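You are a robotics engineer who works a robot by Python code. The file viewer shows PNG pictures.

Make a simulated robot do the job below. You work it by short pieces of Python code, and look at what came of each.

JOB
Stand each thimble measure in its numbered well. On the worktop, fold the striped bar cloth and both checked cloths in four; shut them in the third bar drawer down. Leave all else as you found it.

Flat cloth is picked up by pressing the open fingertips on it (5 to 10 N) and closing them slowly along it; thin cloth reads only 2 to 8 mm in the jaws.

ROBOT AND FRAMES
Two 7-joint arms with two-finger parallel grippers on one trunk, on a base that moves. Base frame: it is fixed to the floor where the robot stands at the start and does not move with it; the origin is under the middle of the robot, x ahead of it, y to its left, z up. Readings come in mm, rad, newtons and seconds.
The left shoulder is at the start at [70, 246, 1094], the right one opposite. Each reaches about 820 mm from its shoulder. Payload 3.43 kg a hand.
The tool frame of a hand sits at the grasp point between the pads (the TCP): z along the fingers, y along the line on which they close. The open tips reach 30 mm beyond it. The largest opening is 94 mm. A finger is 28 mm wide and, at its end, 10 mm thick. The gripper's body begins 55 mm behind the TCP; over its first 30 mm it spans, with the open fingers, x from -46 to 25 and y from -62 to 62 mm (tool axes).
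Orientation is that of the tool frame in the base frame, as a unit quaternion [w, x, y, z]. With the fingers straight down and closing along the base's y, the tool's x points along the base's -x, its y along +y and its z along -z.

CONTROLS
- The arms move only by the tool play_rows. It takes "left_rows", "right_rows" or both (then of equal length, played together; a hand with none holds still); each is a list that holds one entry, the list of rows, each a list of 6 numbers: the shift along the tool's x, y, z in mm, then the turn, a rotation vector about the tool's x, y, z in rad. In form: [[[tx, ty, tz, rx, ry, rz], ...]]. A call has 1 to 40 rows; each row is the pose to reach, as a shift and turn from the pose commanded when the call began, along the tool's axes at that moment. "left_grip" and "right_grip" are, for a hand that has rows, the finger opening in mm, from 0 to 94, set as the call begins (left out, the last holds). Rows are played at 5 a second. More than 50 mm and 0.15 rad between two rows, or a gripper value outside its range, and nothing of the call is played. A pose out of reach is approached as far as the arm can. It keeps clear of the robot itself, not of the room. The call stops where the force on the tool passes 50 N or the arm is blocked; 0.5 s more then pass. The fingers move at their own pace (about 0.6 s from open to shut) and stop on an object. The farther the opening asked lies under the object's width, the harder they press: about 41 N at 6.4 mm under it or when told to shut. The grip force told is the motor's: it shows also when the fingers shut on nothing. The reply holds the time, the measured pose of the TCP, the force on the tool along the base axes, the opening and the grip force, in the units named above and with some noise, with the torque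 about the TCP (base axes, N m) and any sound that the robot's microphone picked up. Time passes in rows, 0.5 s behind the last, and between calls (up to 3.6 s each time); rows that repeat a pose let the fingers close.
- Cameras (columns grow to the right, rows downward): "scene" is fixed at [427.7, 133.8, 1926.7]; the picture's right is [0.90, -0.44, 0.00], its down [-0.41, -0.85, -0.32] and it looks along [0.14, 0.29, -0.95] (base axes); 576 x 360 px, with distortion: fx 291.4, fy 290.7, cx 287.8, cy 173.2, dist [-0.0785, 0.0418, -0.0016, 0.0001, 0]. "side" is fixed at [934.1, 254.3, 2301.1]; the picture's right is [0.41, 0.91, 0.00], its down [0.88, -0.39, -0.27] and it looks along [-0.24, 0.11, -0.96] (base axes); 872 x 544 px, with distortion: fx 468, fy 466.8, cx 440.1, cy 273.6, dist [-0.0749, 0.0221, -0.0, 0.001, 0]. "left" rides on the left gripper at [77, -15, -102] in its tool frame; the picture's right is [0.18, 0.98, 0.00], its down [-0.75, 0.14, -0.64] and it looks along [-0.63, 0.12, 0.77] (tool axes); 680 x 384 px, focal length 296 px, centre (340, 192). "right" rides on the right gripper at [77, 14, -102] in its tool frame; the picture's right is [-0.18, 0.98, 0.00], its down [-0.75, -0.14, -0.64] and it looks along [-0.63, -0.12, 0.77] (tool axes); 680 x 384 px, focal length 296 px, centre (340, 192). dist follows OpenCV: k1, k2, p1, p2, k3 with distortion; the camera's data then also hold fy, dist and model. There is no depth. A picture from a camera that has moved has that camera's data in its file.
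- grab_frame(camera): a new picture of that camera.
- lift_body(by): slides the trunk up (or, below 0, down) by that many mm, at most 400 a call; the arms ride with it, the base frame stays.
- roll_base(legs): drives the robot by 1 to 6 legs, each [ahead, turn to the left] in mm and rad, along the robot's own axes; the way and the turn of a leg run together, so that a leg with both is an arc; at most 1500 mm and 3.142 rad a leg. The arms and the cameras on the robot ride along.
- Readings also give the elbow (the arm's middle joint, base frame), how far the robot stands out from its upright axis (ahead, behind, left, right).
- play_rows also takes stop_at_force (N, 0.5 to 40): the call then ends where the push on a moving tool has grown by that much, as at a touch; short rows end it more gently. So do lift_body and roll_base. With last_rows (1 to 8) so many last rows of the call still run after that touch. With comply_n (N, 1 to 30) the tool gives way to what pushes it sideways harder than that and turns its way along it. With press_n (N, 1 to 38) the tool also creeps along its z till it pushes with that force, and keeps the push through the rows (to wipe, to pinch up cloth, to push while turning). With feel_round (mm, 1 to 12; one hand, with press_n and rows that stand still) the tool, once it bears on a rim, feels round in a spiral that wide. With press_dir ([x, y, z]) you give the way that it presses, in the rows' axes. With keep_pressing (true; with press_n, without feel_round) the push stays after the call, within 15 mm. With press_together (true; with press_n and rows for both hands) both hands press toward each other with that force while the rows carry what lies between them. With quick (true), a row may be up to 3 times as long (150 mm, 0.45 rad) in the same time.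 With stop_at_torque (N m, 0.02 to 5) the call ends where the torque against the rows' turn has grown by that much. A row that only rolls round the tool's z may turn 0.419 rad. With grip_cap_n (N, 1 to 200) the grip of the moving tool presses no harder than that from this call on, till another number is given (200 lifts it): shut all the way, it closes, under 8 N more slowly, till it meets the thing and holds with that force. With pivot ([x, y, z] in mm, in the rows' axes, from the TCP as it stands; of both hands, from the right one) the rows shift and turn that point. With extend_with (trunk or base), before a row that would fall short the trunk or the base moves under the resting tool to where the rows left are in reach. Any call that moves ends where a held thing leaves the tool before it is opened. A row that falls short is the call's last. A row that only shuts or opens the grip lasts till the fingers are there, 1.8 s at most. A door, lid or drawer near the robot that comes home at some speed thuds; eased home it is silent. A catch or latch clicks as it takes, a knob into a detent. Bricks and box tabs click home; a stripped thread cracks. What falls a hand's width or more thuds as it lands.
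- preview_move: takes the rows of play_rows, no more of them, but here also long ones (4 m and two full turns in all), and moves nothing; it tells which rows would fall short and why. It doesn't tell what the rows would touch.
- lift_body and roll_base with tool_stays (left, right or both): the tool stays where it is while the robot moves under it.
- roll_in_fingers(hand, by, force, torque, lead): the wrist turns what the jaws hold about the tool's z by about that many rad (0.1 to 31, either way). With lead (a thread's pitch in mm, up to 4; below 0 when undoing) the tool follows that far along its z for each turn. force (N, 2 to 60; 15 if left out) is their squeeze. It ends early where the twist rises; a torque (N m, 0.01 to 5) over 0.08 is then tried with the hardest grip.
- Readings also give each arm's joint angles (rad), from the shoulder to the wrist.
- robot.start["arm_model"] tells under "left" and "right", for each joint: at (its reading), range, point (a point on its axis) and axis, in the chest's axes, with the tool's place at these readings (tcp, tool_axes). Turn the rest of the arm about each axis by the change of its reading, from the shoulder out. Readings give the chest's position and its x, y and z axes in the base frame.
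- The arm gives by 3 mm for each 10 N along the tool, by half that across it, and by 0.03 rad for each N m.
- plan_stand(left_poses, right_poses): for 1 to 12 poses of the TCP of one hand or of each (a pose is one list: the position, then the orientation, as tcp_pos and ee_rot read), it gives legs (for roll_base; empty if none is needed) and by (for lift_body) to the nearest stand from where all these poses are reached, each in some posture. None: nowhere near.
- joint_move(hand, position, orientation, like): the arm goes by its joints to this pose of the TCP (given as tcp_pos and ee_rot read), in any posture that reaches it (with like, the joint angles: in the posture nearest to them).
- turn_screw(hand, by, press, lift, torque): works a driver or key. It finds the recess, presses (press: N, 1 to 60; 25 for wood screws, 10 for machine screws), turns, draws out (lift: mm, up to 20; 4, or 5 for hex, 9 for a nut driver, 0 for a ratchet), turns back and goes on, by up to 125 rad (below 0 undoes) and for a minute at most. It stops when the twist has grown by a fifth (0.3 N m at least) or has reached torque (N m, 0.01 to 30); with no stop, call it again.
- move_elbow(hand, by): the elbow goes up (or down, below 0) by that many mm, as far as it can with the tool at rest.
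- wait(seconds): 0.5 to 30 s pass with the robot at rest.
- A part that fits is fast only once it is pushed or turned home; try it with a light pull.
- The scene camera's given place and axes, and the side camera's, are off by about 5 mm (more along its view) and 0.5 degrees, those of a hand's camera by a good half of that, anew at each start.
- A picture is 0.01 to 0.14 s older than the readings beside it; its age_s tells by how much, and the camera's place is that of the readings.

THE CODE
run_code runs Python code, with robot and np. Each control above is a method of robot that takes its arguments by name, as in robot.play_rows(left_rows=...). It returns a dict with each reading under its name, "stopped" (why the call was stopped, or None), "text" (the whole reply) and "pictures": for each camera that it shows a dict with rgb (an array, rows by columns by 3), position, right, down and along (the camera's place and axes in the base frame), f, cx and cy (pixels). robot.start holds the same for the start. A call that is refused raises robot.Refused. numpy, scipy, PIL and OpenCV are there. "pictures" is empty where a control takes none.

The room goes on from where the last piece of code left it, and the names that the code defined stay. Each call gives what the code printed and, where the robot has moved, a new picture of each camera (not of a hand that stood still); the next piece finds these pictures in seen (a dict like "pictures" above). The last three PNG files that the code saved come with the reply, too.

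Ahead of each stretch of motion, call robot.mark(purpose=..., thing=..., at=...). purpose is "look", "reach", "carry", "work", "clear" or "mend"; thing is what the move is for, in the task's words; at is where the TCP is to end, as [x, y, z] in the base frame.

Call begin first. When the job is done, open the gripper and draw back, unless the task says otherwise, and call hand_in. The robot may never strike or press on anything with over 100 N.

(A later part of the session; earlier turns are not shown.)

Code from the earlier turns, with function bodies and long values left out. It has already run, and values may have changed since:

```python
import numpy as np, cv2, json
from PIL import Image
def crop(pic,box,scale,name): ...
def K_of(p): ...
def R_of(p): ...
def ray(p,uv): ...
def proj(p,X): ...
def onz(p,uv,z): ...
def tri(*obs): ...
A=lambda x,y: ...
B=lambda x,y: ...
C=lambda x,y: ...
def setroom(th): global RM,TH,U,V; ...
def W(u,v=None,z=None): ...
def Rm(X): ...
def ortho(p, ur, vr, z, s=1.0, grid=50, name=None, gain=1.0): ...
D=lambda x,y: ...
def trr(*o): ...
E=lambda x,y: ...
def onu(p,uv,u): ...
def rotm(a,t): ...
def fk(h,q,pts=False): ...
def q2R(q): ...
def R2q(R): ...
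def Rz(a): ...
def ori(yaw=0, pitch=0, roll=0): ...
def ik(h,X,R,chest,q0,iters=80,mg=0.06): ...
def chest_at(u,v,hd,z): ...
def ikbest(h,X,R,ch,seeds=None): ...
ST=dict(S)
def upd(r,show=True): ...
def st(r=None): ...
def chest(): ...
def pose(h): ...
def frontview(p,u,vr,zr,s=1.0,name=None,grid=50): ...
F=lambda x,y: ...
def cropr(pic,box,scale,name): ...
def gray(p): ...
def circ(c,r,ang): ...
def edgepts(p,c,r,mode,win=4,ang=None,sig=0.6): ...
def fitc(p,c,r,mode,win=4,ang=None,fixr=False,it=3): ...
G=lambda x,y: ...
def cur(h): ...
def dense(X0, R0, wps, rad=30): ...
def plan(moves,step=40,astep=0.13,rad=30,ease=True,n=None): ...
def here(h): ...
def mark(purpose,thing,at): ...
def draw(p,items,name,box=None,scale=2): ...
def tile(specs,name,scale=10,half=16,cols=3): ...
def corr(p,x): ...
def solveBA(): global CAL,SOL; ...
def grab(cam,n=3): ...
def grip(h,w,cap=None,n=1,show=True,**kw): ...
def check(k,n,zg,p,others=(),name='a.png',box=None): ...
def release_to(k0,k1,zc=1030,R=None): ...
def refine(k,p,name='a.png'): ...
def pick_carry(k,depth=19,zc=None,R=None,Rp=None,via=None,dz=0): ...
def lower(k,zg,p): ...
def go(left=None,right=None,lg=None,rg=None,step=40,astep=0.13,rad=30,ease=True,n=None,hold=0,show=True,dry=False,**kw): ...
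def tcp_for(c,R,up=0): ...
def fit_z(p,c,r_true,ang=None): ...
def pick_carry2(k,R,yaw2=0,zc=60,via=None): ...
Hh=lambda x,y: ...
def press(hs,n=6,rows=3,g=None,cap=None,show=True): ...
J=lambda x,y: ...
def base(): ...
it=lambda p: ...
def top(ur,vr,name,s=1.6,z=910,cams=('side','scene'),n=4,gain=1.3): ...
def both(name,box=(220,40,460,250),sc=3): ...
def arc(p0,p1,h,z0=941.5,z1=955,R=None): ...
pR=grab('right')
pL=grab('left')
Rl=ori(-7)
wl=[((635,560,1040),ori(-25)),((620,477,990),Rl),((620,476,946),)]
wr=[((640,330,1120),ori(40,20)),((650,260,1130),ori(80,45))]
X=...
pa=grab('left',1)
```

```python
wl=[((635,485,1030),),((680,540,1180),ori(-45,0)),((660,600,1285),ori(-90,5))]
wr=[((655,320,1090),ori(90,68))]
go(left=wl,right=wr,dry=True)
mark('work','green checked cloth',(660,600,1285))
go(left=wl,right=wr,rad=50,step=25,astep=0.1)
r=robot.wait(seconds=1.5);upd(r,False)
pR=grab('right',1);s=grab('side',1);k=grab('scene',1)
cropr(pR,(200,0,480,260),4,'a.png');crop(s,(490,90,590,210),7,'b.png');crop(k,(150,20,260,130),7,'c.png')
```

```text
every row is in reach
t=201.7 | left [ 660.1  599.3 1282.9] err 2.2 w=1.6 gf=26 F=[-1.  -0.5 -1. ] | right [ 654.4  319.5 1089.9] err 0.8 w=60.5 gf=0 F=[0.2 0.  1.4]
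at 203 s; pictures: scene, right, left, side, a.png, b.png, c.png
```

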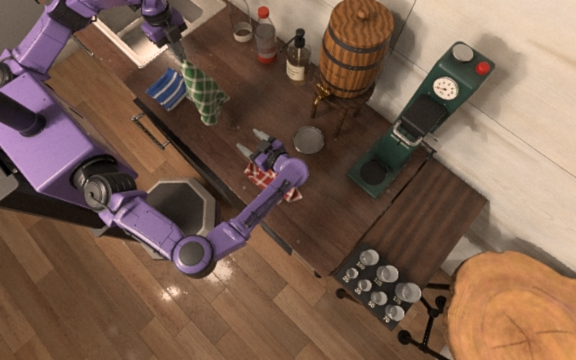

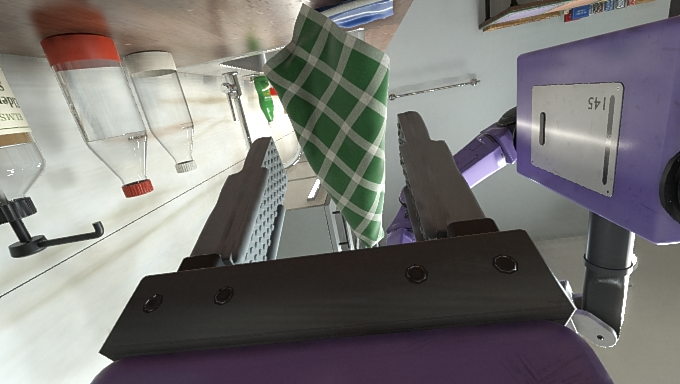

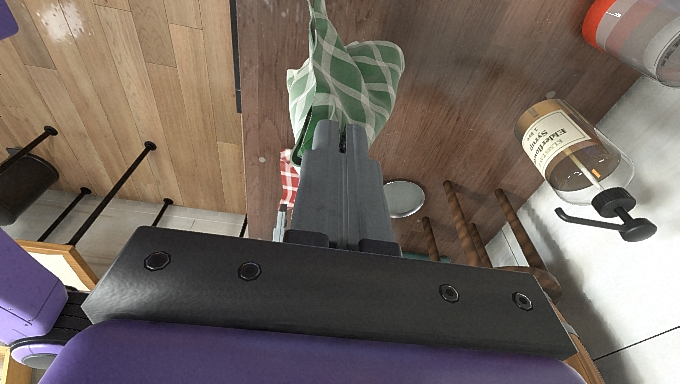

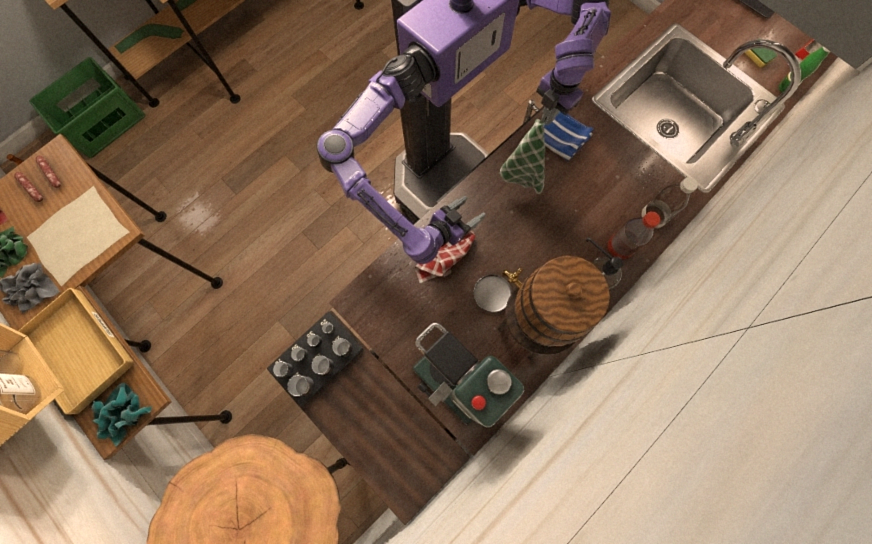

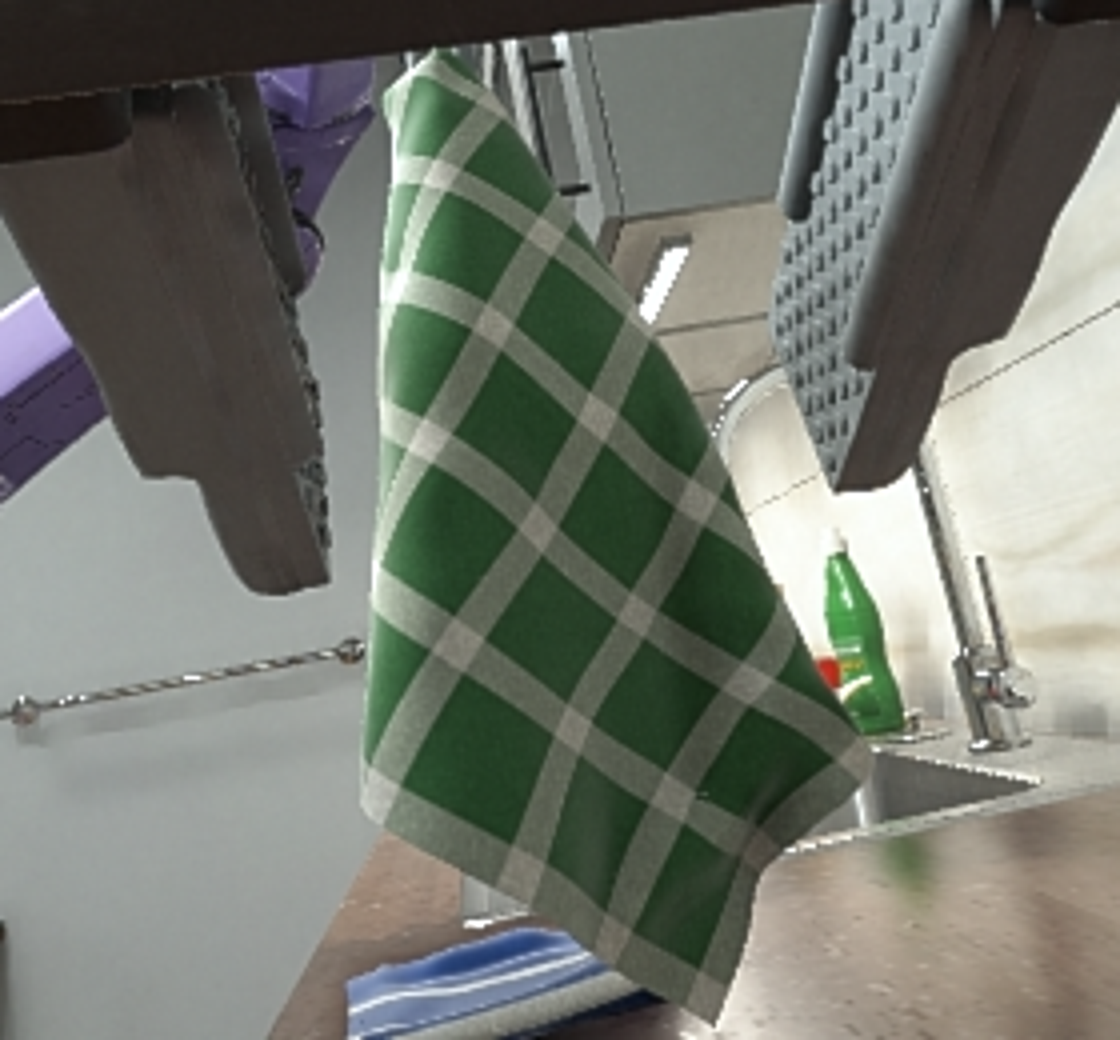

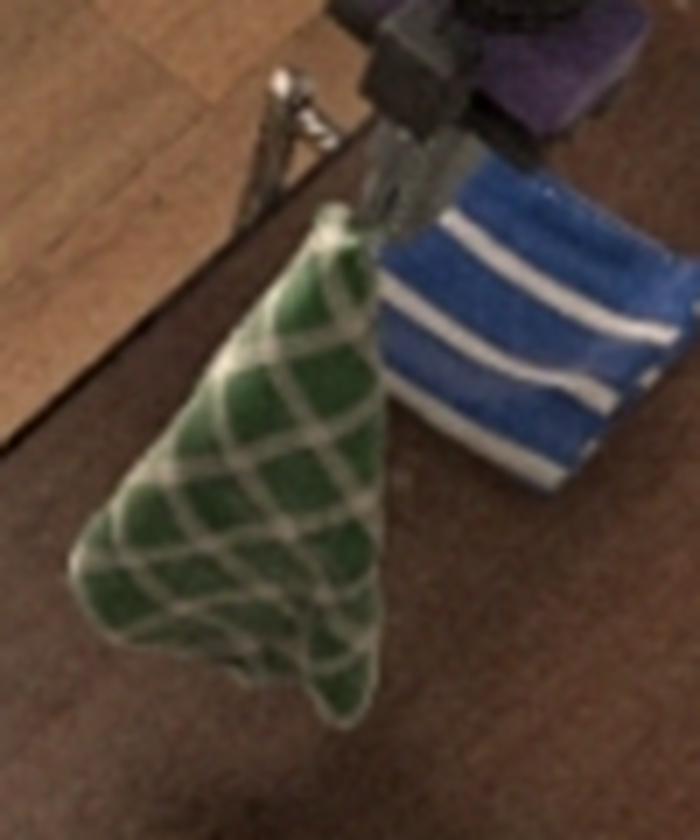

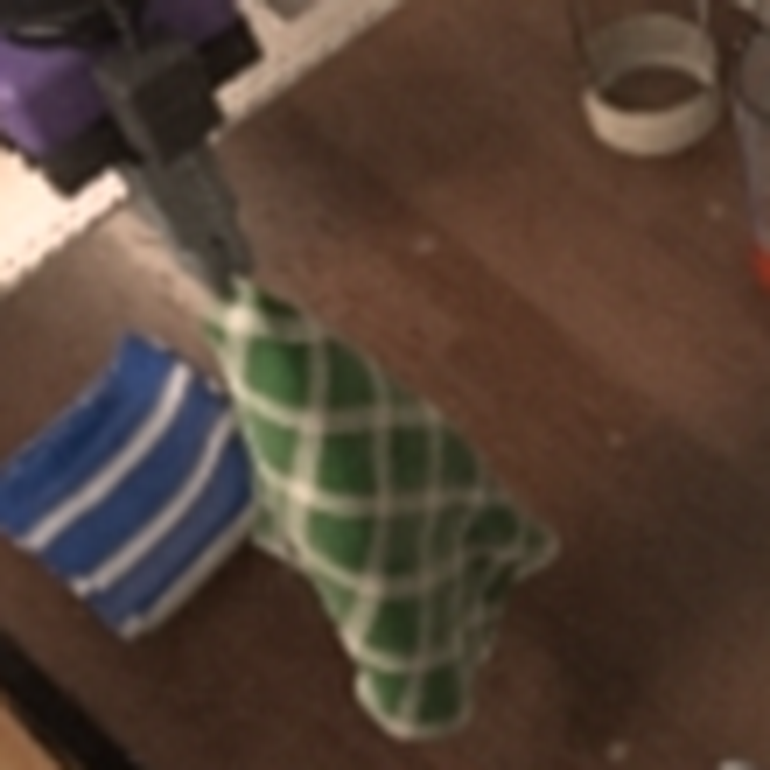

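```python
pL=grab('left',1);cropr(pL,(250,0,430,190),5.5,'a.png')
print(Rm(pL['position']))
# lobes seen by right, side and scene
Tr=lambda x,y:(480-x/4-.5,260-y/4-.5);Ts=lambda x,y:(490+x/7-.5,90+y/7-.5);Tk=lambda x,y:(150+x/7-.5,20+y/7-.5)
print('far lobe',trr((pR,Tr(868,770)),(s,Ts(345,720)),(k,Tk(555,545))))
print('near lobe',trr((pR,Tr(365,800)),(s,Ts(72,570)),(k,Tk(375,720))))
print('D',trr((pR,Tr(716,1025)),(s,Ts(245,680))))
```

```text
[ 646.7  684.3 1375.1]
far lobe (array([ 741.5,  547.1, 1008.8]), [0.2, 1.2, 1.1])
near lobe (array([ 608.6,  515.4, 1028. ]), [1.1, 9.2, 8.5])
D (array([687.3, 557.1, 954.5]), [0.7, 0.7])
at 204 s; pictures: a.png
```

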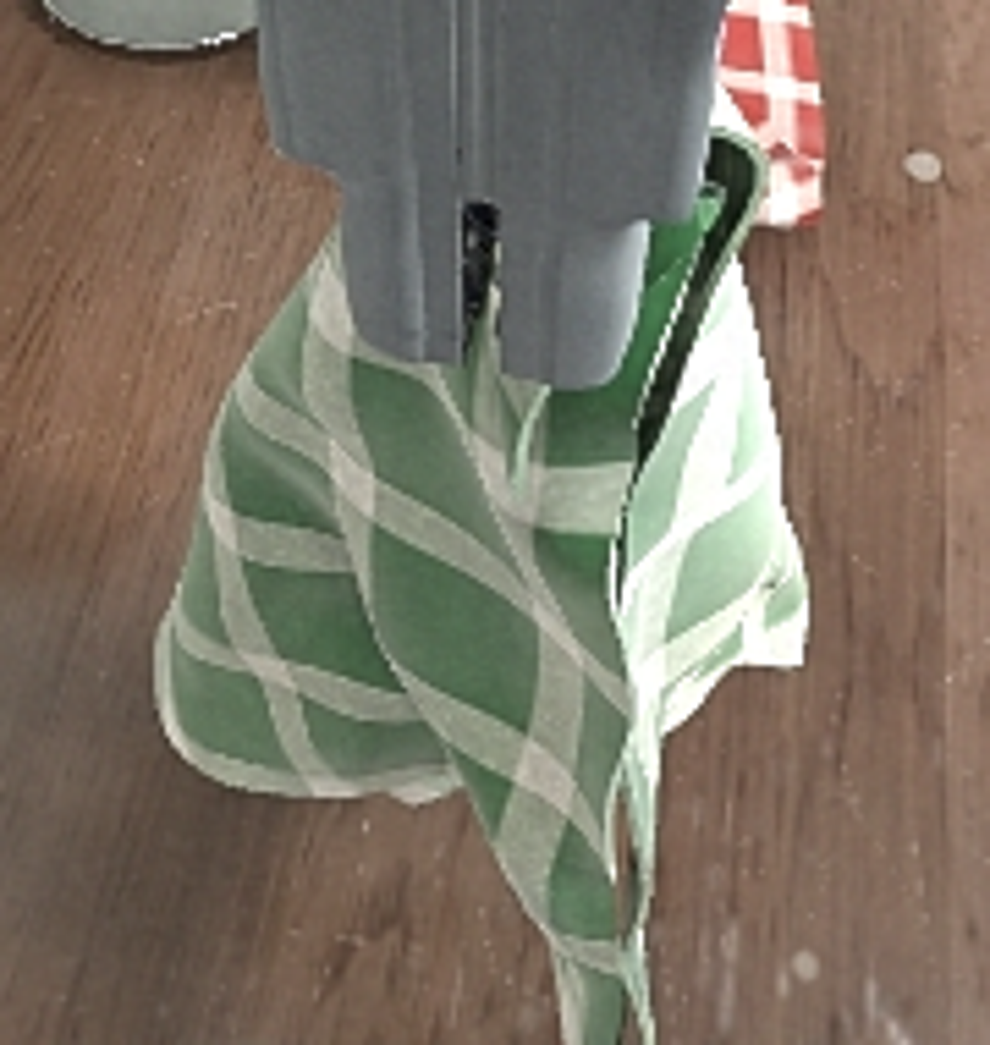

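```python
wl=[((665,605,1290),ori(-150,0)),((675,615,1295),ori(-210,-12)),((680,620,1295),ori(-262,-35))]
go(left=wl,dry=True)
q=ST['left_joint angles']
for X,R in wl:
    q,e,Pq=ik('left',W(X),R,chest(),q);print(round(e,1),q)
```

```text
every row is in reach
0.0 [ 1.96 -0.14  1.95  0.95 -0.17 -2.8  -0.18]
0.0 [ 1.79 -0.07  2.18  1.19 -0.49 -2.8  -1.18]
57.4 [ 1.52 -0.05  2.51  1.39 -0.57 -2.8  -2.02]
at 204 s; pictures: scene, side
```

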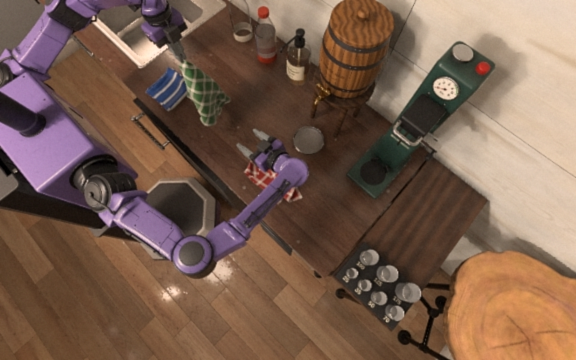

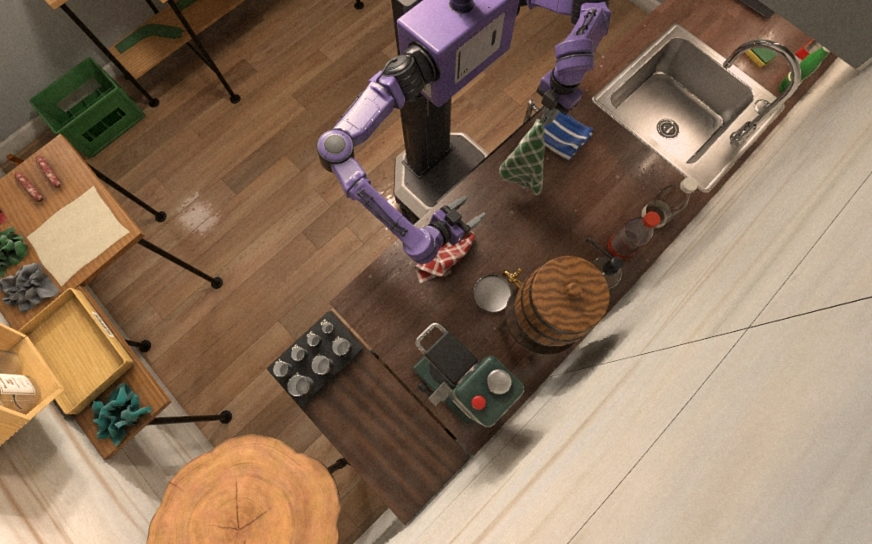

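```python
mark('work','green checked cloth',(680,620,1295))
go(left=wl,astep=0.13,rad=5)
r=robot.wait(seconds=1.0);upd(r,False);st()
def views(bs=(490,90,600,210),bk=(150,20,260,130),br=(200,0,480,260)):
    global pR,pL,s,k,Tr,Ts,Tk
    pR=grab('right',1);pL=grab('left',1);s=grab('side',2);k=grab('scene',2)
    cropr(pR,br,4,'a.png');Tr=lambda x,y:(br[2]-x/4-.5,br[3]-y/4-.5)
    a=np.array(Image.fromarray(s['rgb']).crop(bs).resize(((bs[2]-bs[0])*7,(bs[3]-bs[1])*7),Image.BICUBIC));b=np.array(Image.fromarray(k['rgb']).crop(bk).resize(((bk[2]-bk[0])*7,(bk[3]-bk[1])*7),Image.BICUBIC))
    H=max(a.shape[0],b.shape[0]);pad=lambda m:np.vstack([m,np.zeros((H-m.shape[0],m.shape[1],3),np.uint8)])
    Image.fromarray(np.hstack([pad(a),pad(b)])).save('b.png');w0=a.shape[1]
    Ts=lambda x,y:(bs[0]+x/7-.5,bs[1]+y/7-.5);Tk=lambda x,y:(bk[0]+(x-w0)/7-.5,bk[1]+y/7-.5)
    cropr(pL,(220,0,460,220),4,'c.png')
Tl=lambda x,y:(460-x/4-.5,220-y/4-.5)
views()
```

```text
t=209.7 | left [ 680.6  619.5 1292.5] err 2.6 w=1.6 gf=26 F=[ 0.1 -0.4 -1.6] 
t=210.8 stop=None
 left room [ 680.4  619.2 1292.5] w=1.6 gf=25 F=[ 0.6  0.2 -1.9] q=[ 1.6   0.17  2.28  1.45 -0.85 -2.06 -2.57]
 right room [ 654.5  319.7 1090.2] w=60.5 gf=0 F=[-0.3 -0.5  1.3] q=[ 2.1   1.5   0.89  1.56  0.22 -1.77 -1.14]
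at 211 s; pictures: scene, left, side, a.png, b.png, c.png
```

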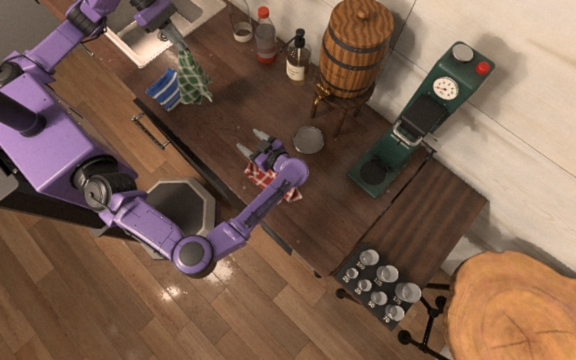

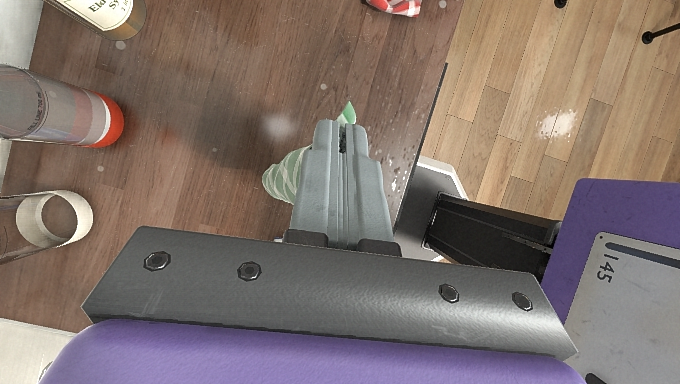

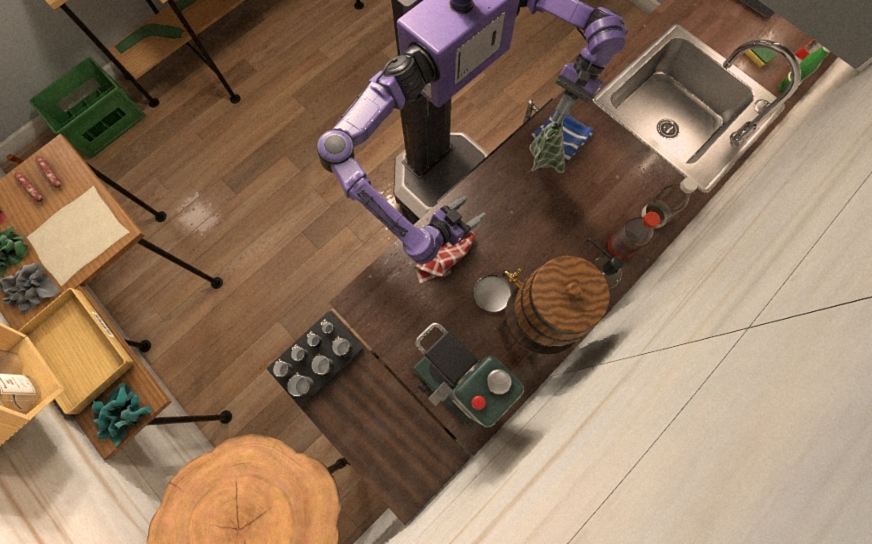

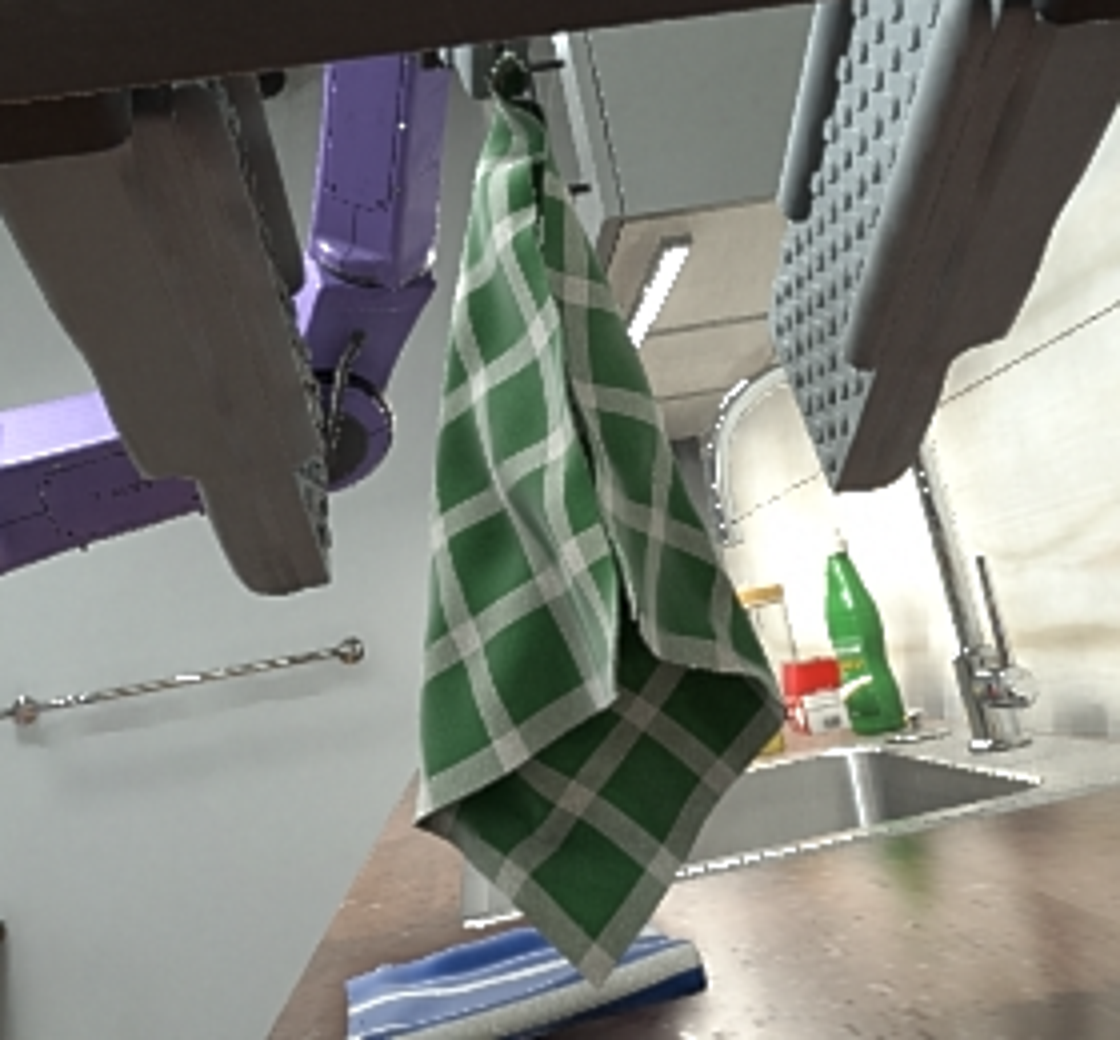

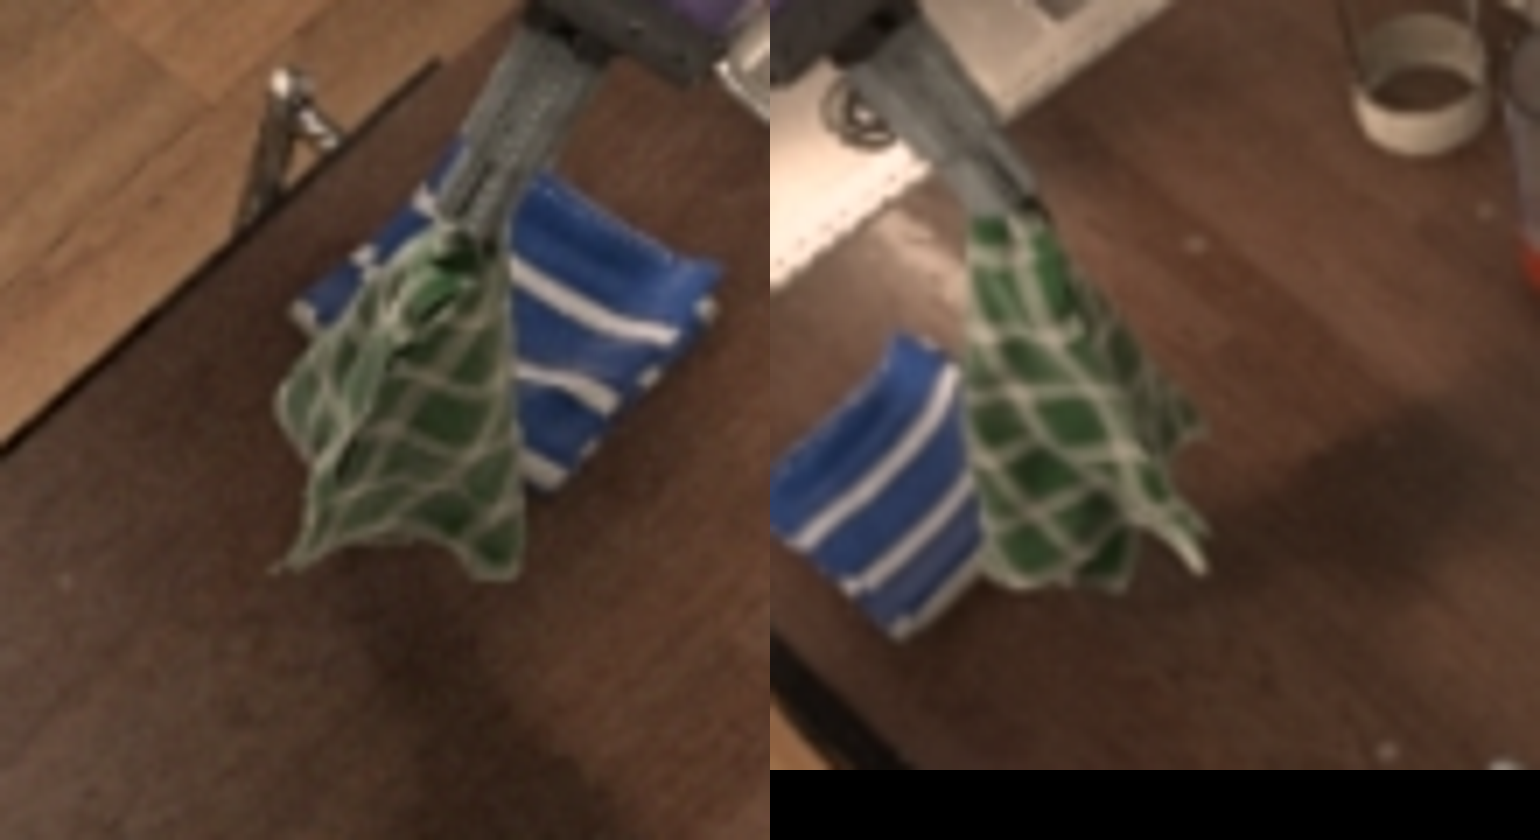

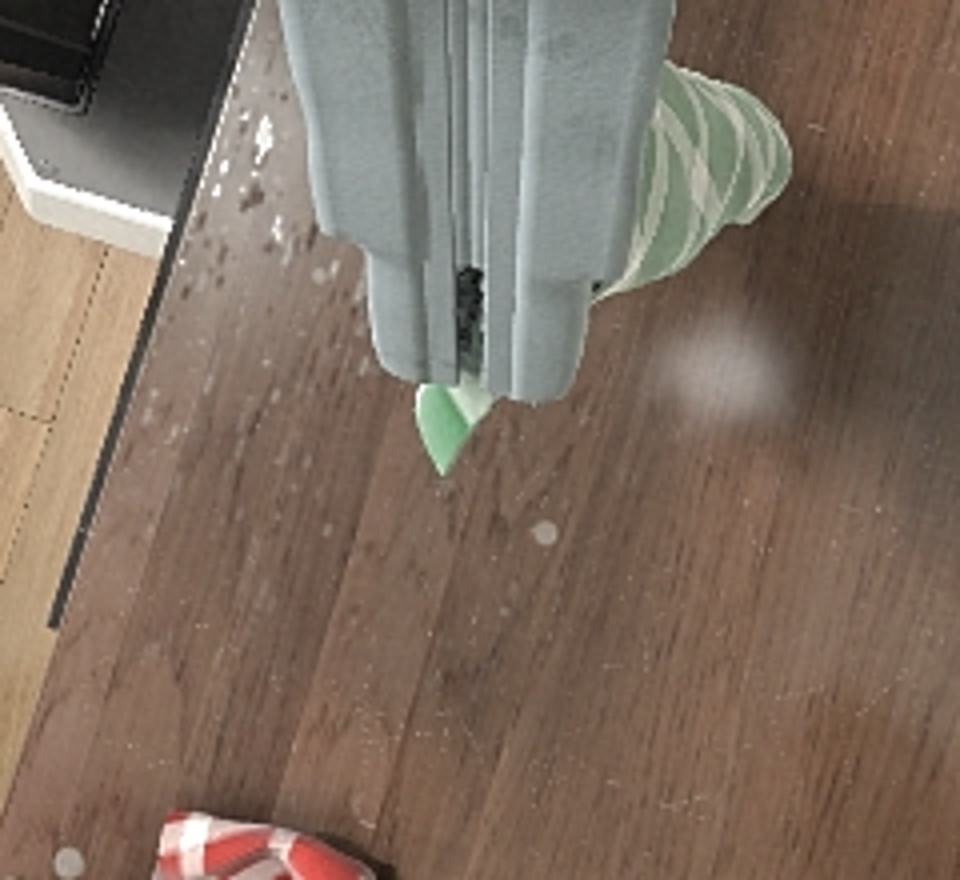

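```python
views()
print('C',trr((pR,Tr(615,700)),(s,Ts(270,573)),(k,Tk(1203,573))))
print('C2',trr((pR,Tr(615,700)),(k,Tk(1203,573))))
print('B',trr((pR,Tr(637,622)),(k,Tk(1207,535))))
print('D',trr((pR,Tr(597,988)),(k,Tk(1120,590))))
cropr(pR,(290,40,380,160),9,'c.png')
```

```text
C (array([ 677.7,  560.8, 1038.7]), [0.5, 0.8, 1.1])
C2 (array([ 677.9,  560.2, 1038.6]), [0.7, 0.7])
B (array([ 688.7,  562.1, 1058.6]), [0.6, 0.6])
D (array([663.2, 646.2, 947.4]), [0.1, 0.1])
at 211 s; pictures: a.png, b.png, c.png
```

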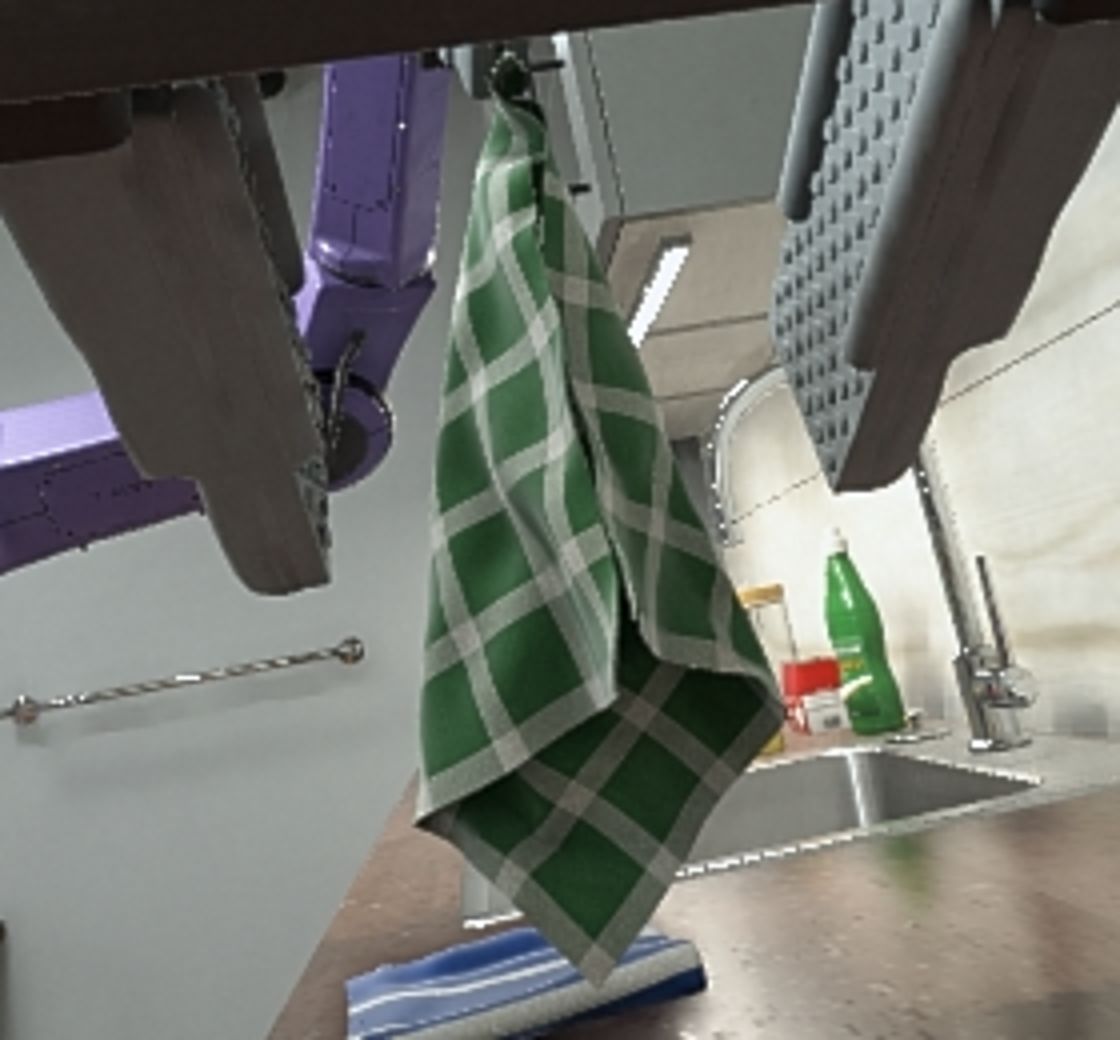

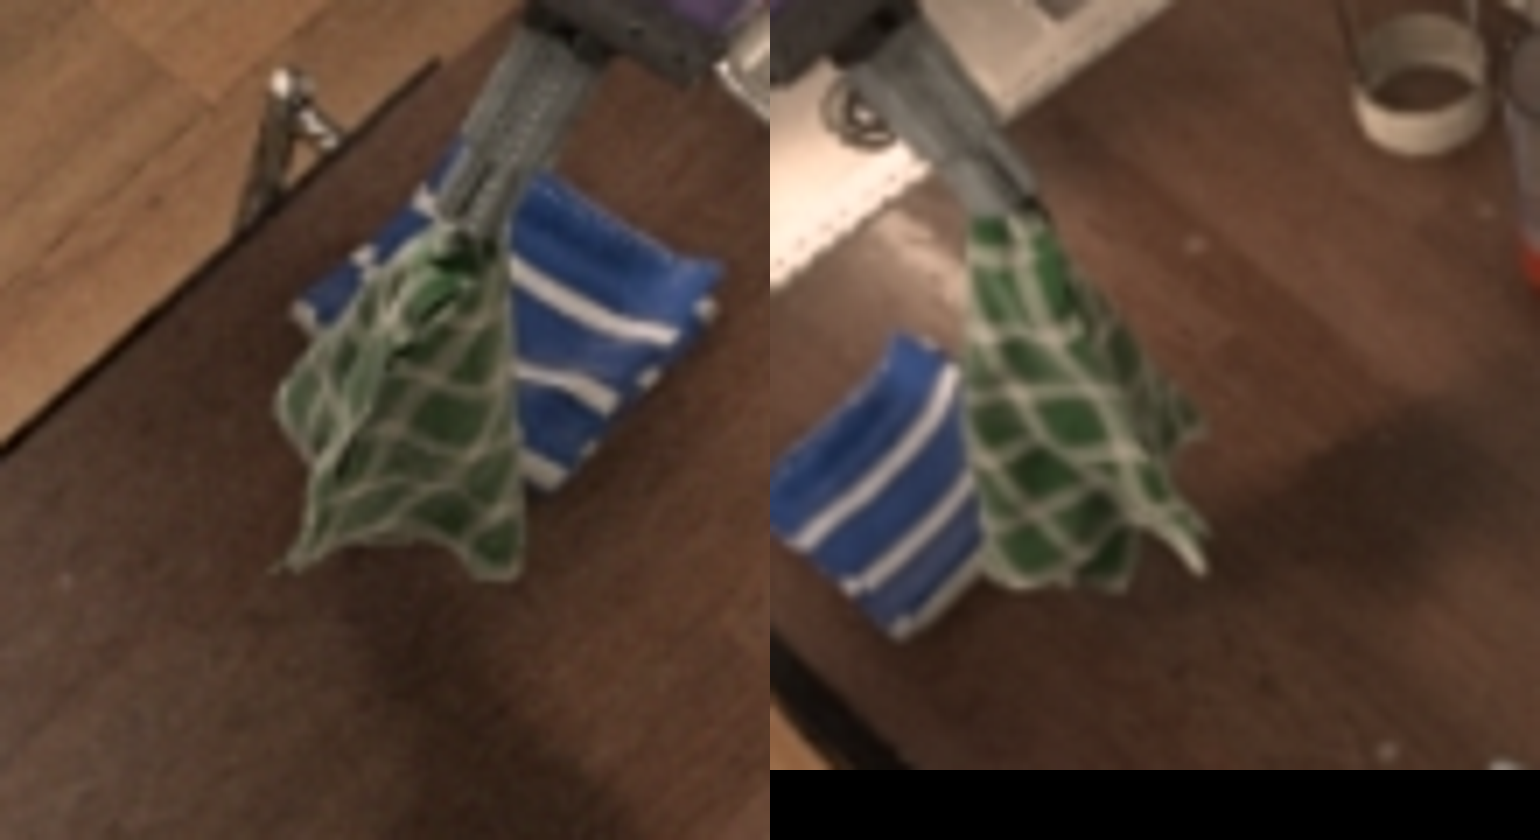

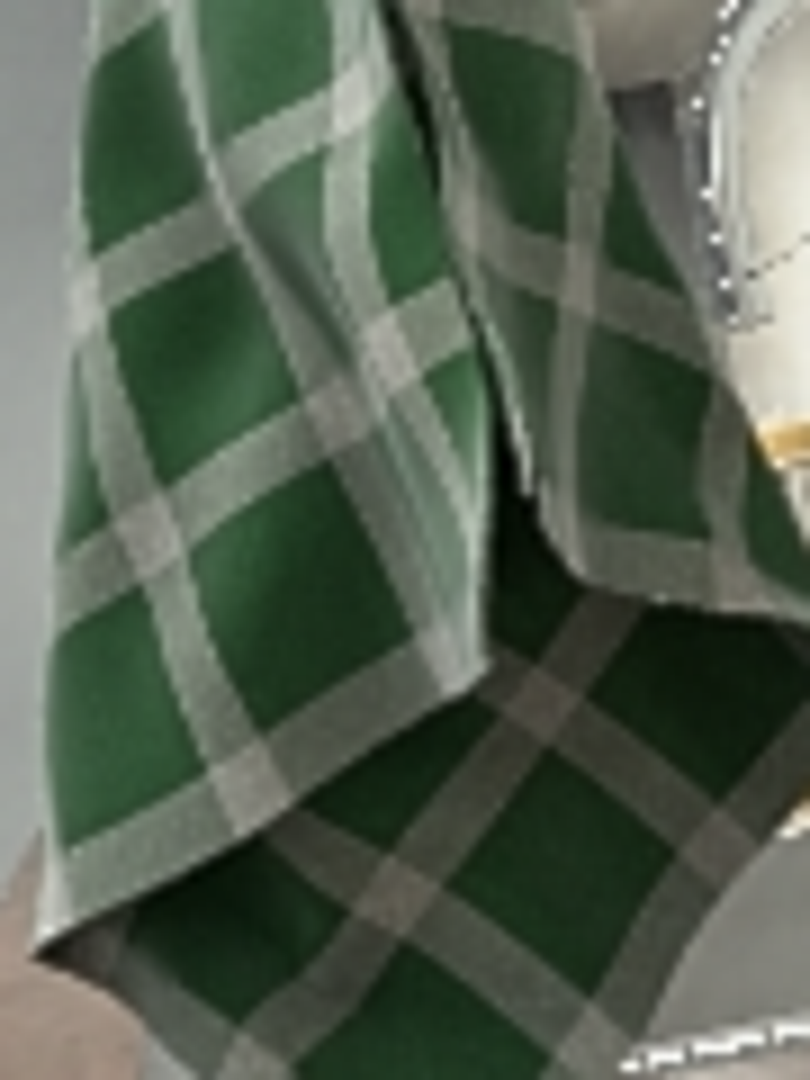

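```python
Rs=ori(103,80);zt=Rs[:,2]@RM
Tg=np.array([665,586,1037.])-30*zt
print(Tg,zt)
go(right=[(Tg-48*zt,Rs),(Tg,)],dry=True)
mark('reach','green checked cloth',Tg)
go(right=[(Tg-90*zt,Rs),(Tg-45*zt,)],rg=26,step=30)
pR=grab('right',2)
Xr,Rr=pose('right')
it=[(proj(pR,W([[678,560.5,1038.6],[688.7,562,1058.6]])),(255,0,0))]
for y in(-13,13):
    it.append((proj(pR,[W(Tg)+Rs@np.array([x,y,z]) for x,z in [(14,z) for z in range(0,31,3)]+[(x,30) for x in range(-14,15,3)]+[(-14,z) for z in range(0,31,3)]]),(255,255,0)))
draw(pR,it,'a.png',(250,20,430,220),5)
Image.open('a.png').rotate(180).save('a.png')
```

```text
[ 671.65  557.21 1042.21] [-0.22  0.96 -0.17]
every row is in reach
t=212.9 | right [ 681.9  513.7 1050.1] err 0.4 w=26.6 gf=0 F=[-1.1 -1.1  1. ]
at 213 s; pictures: scene, right, side, a.png
```

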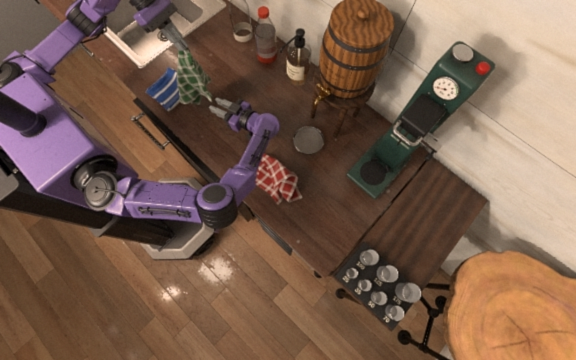

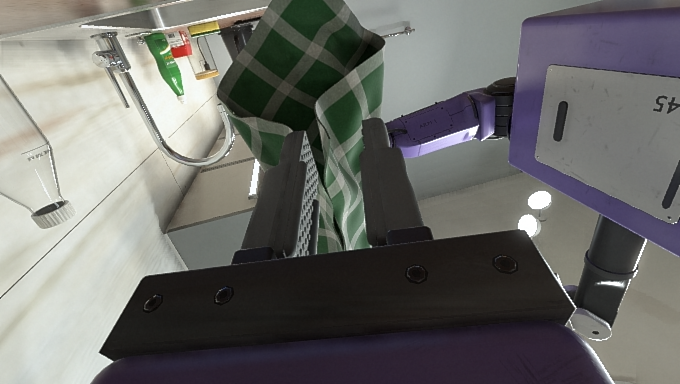

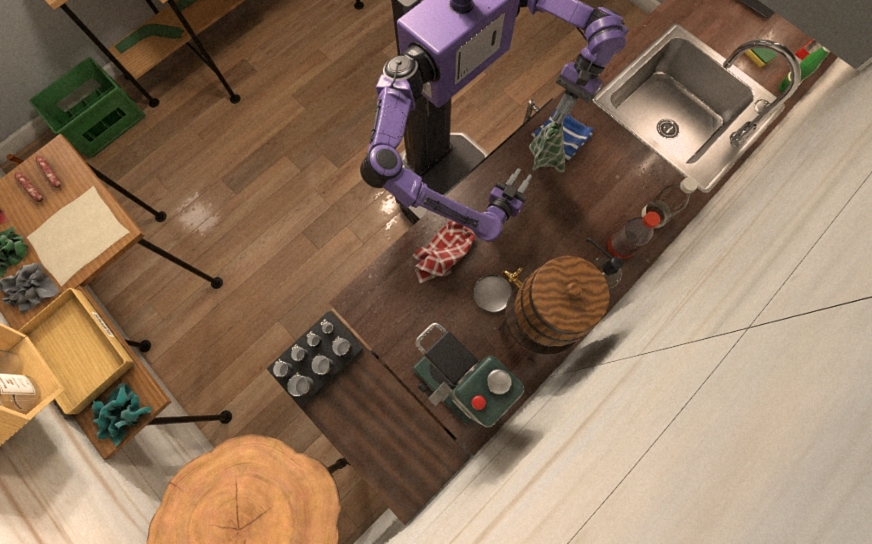

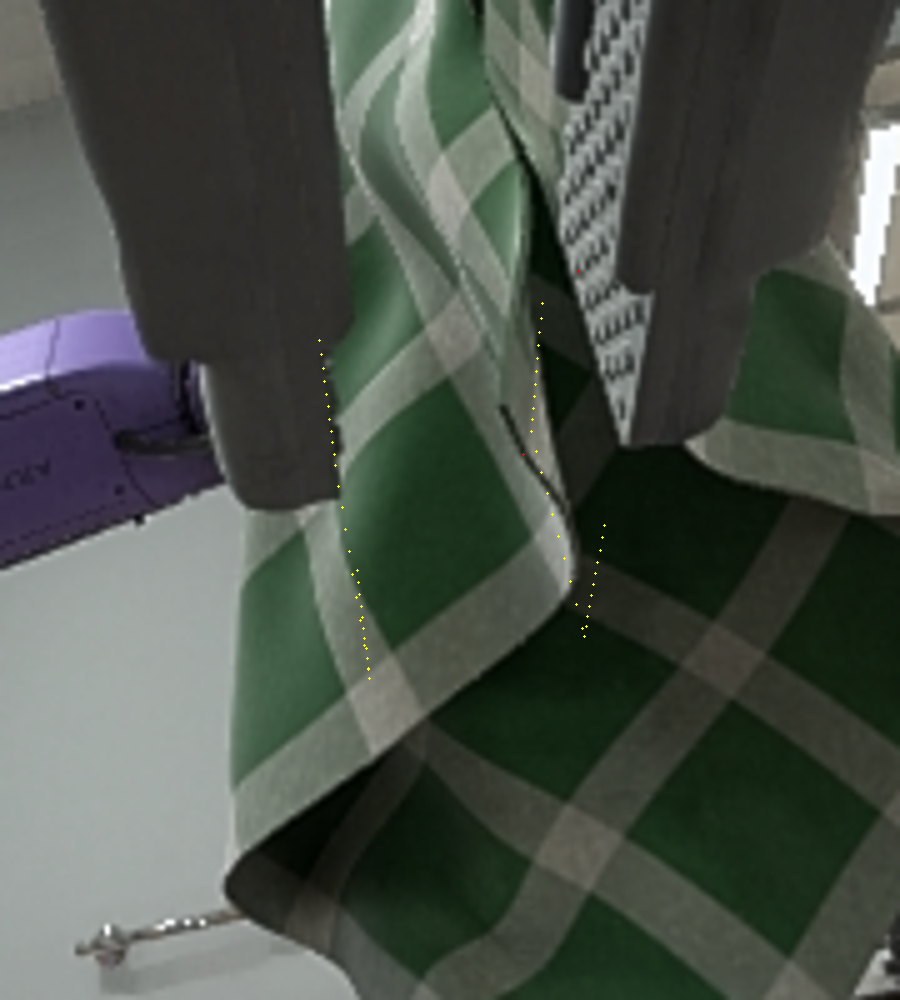

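```python
k=grab('scene',2);s=grab('side',2)
Xc,e=trr((pR,(329.5,138.5)),(k,Tk(1203,573)),(s,Ts(270,573)));print(Xc,e,Rs.T@(W(Xc)-W(Tg)))
for d in (10,20,30,40):
    v=ray(pR,(315.3,106));o=pR['position'];t=(((W(Xc)-o)@W(zt))+d)/(v@W(zt));X=o+t*v;print(d,Rm(X),Rs.T@(X-W(Tg)),np.linalg.norm(X-W(Xc)))
print('B',Rs.T@(W(688.7,562,1058.6)-W(Tg)))
```

```text
[ 677.5  558.  1043.6] [0.8, 0.9, 1.2] [-1.27 -5.88 -0.78]
10 [ 679.9  565.9 1026.9] [ 13.96 -10.02   9.22] 18.685709066464106
20 [ 679.2  576.6 1029.2] [  9.78 -11.71  19.22] 23.582379435406782
30 [ 678.5  587.3 1031.6] [  5.6  -13.41  29.22] 31.682779675551885
40 [ 677.7  598.  1034. ] [  1.41 -15.1   39.22] 41.13593863908684
B [-16.29 -17.69  -2.03]
at 213 s; pictures: none, as the robot has not moved
```

```python
Tg2=Tg+(Rs@np.array([0,-3,-2]))@RM
go(right=[(Tg2-30*zt,),(Tg2,)],step=12,rad=5)
pa=grab('right',1)
grip('right',0,cap=25)
pR=grab('right',2)
cropr(pa,(230,0,450,220),4,'a.png');cropr(pR,(230,0,450,220),4,'b.png')
```

```text
t=214.5 | right [ 675.   555.7 1042.5] err 0.2 w=26.6 gf=0 F=[-1.3 -0.4  1.2] 
grip right t=216.3 None [ 674.9  556.  1042.7] 5.8 26.1 [-1.5 -0.9  2.4]
at 216 s; pictures: scene, right, side, a.png, b.png
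```

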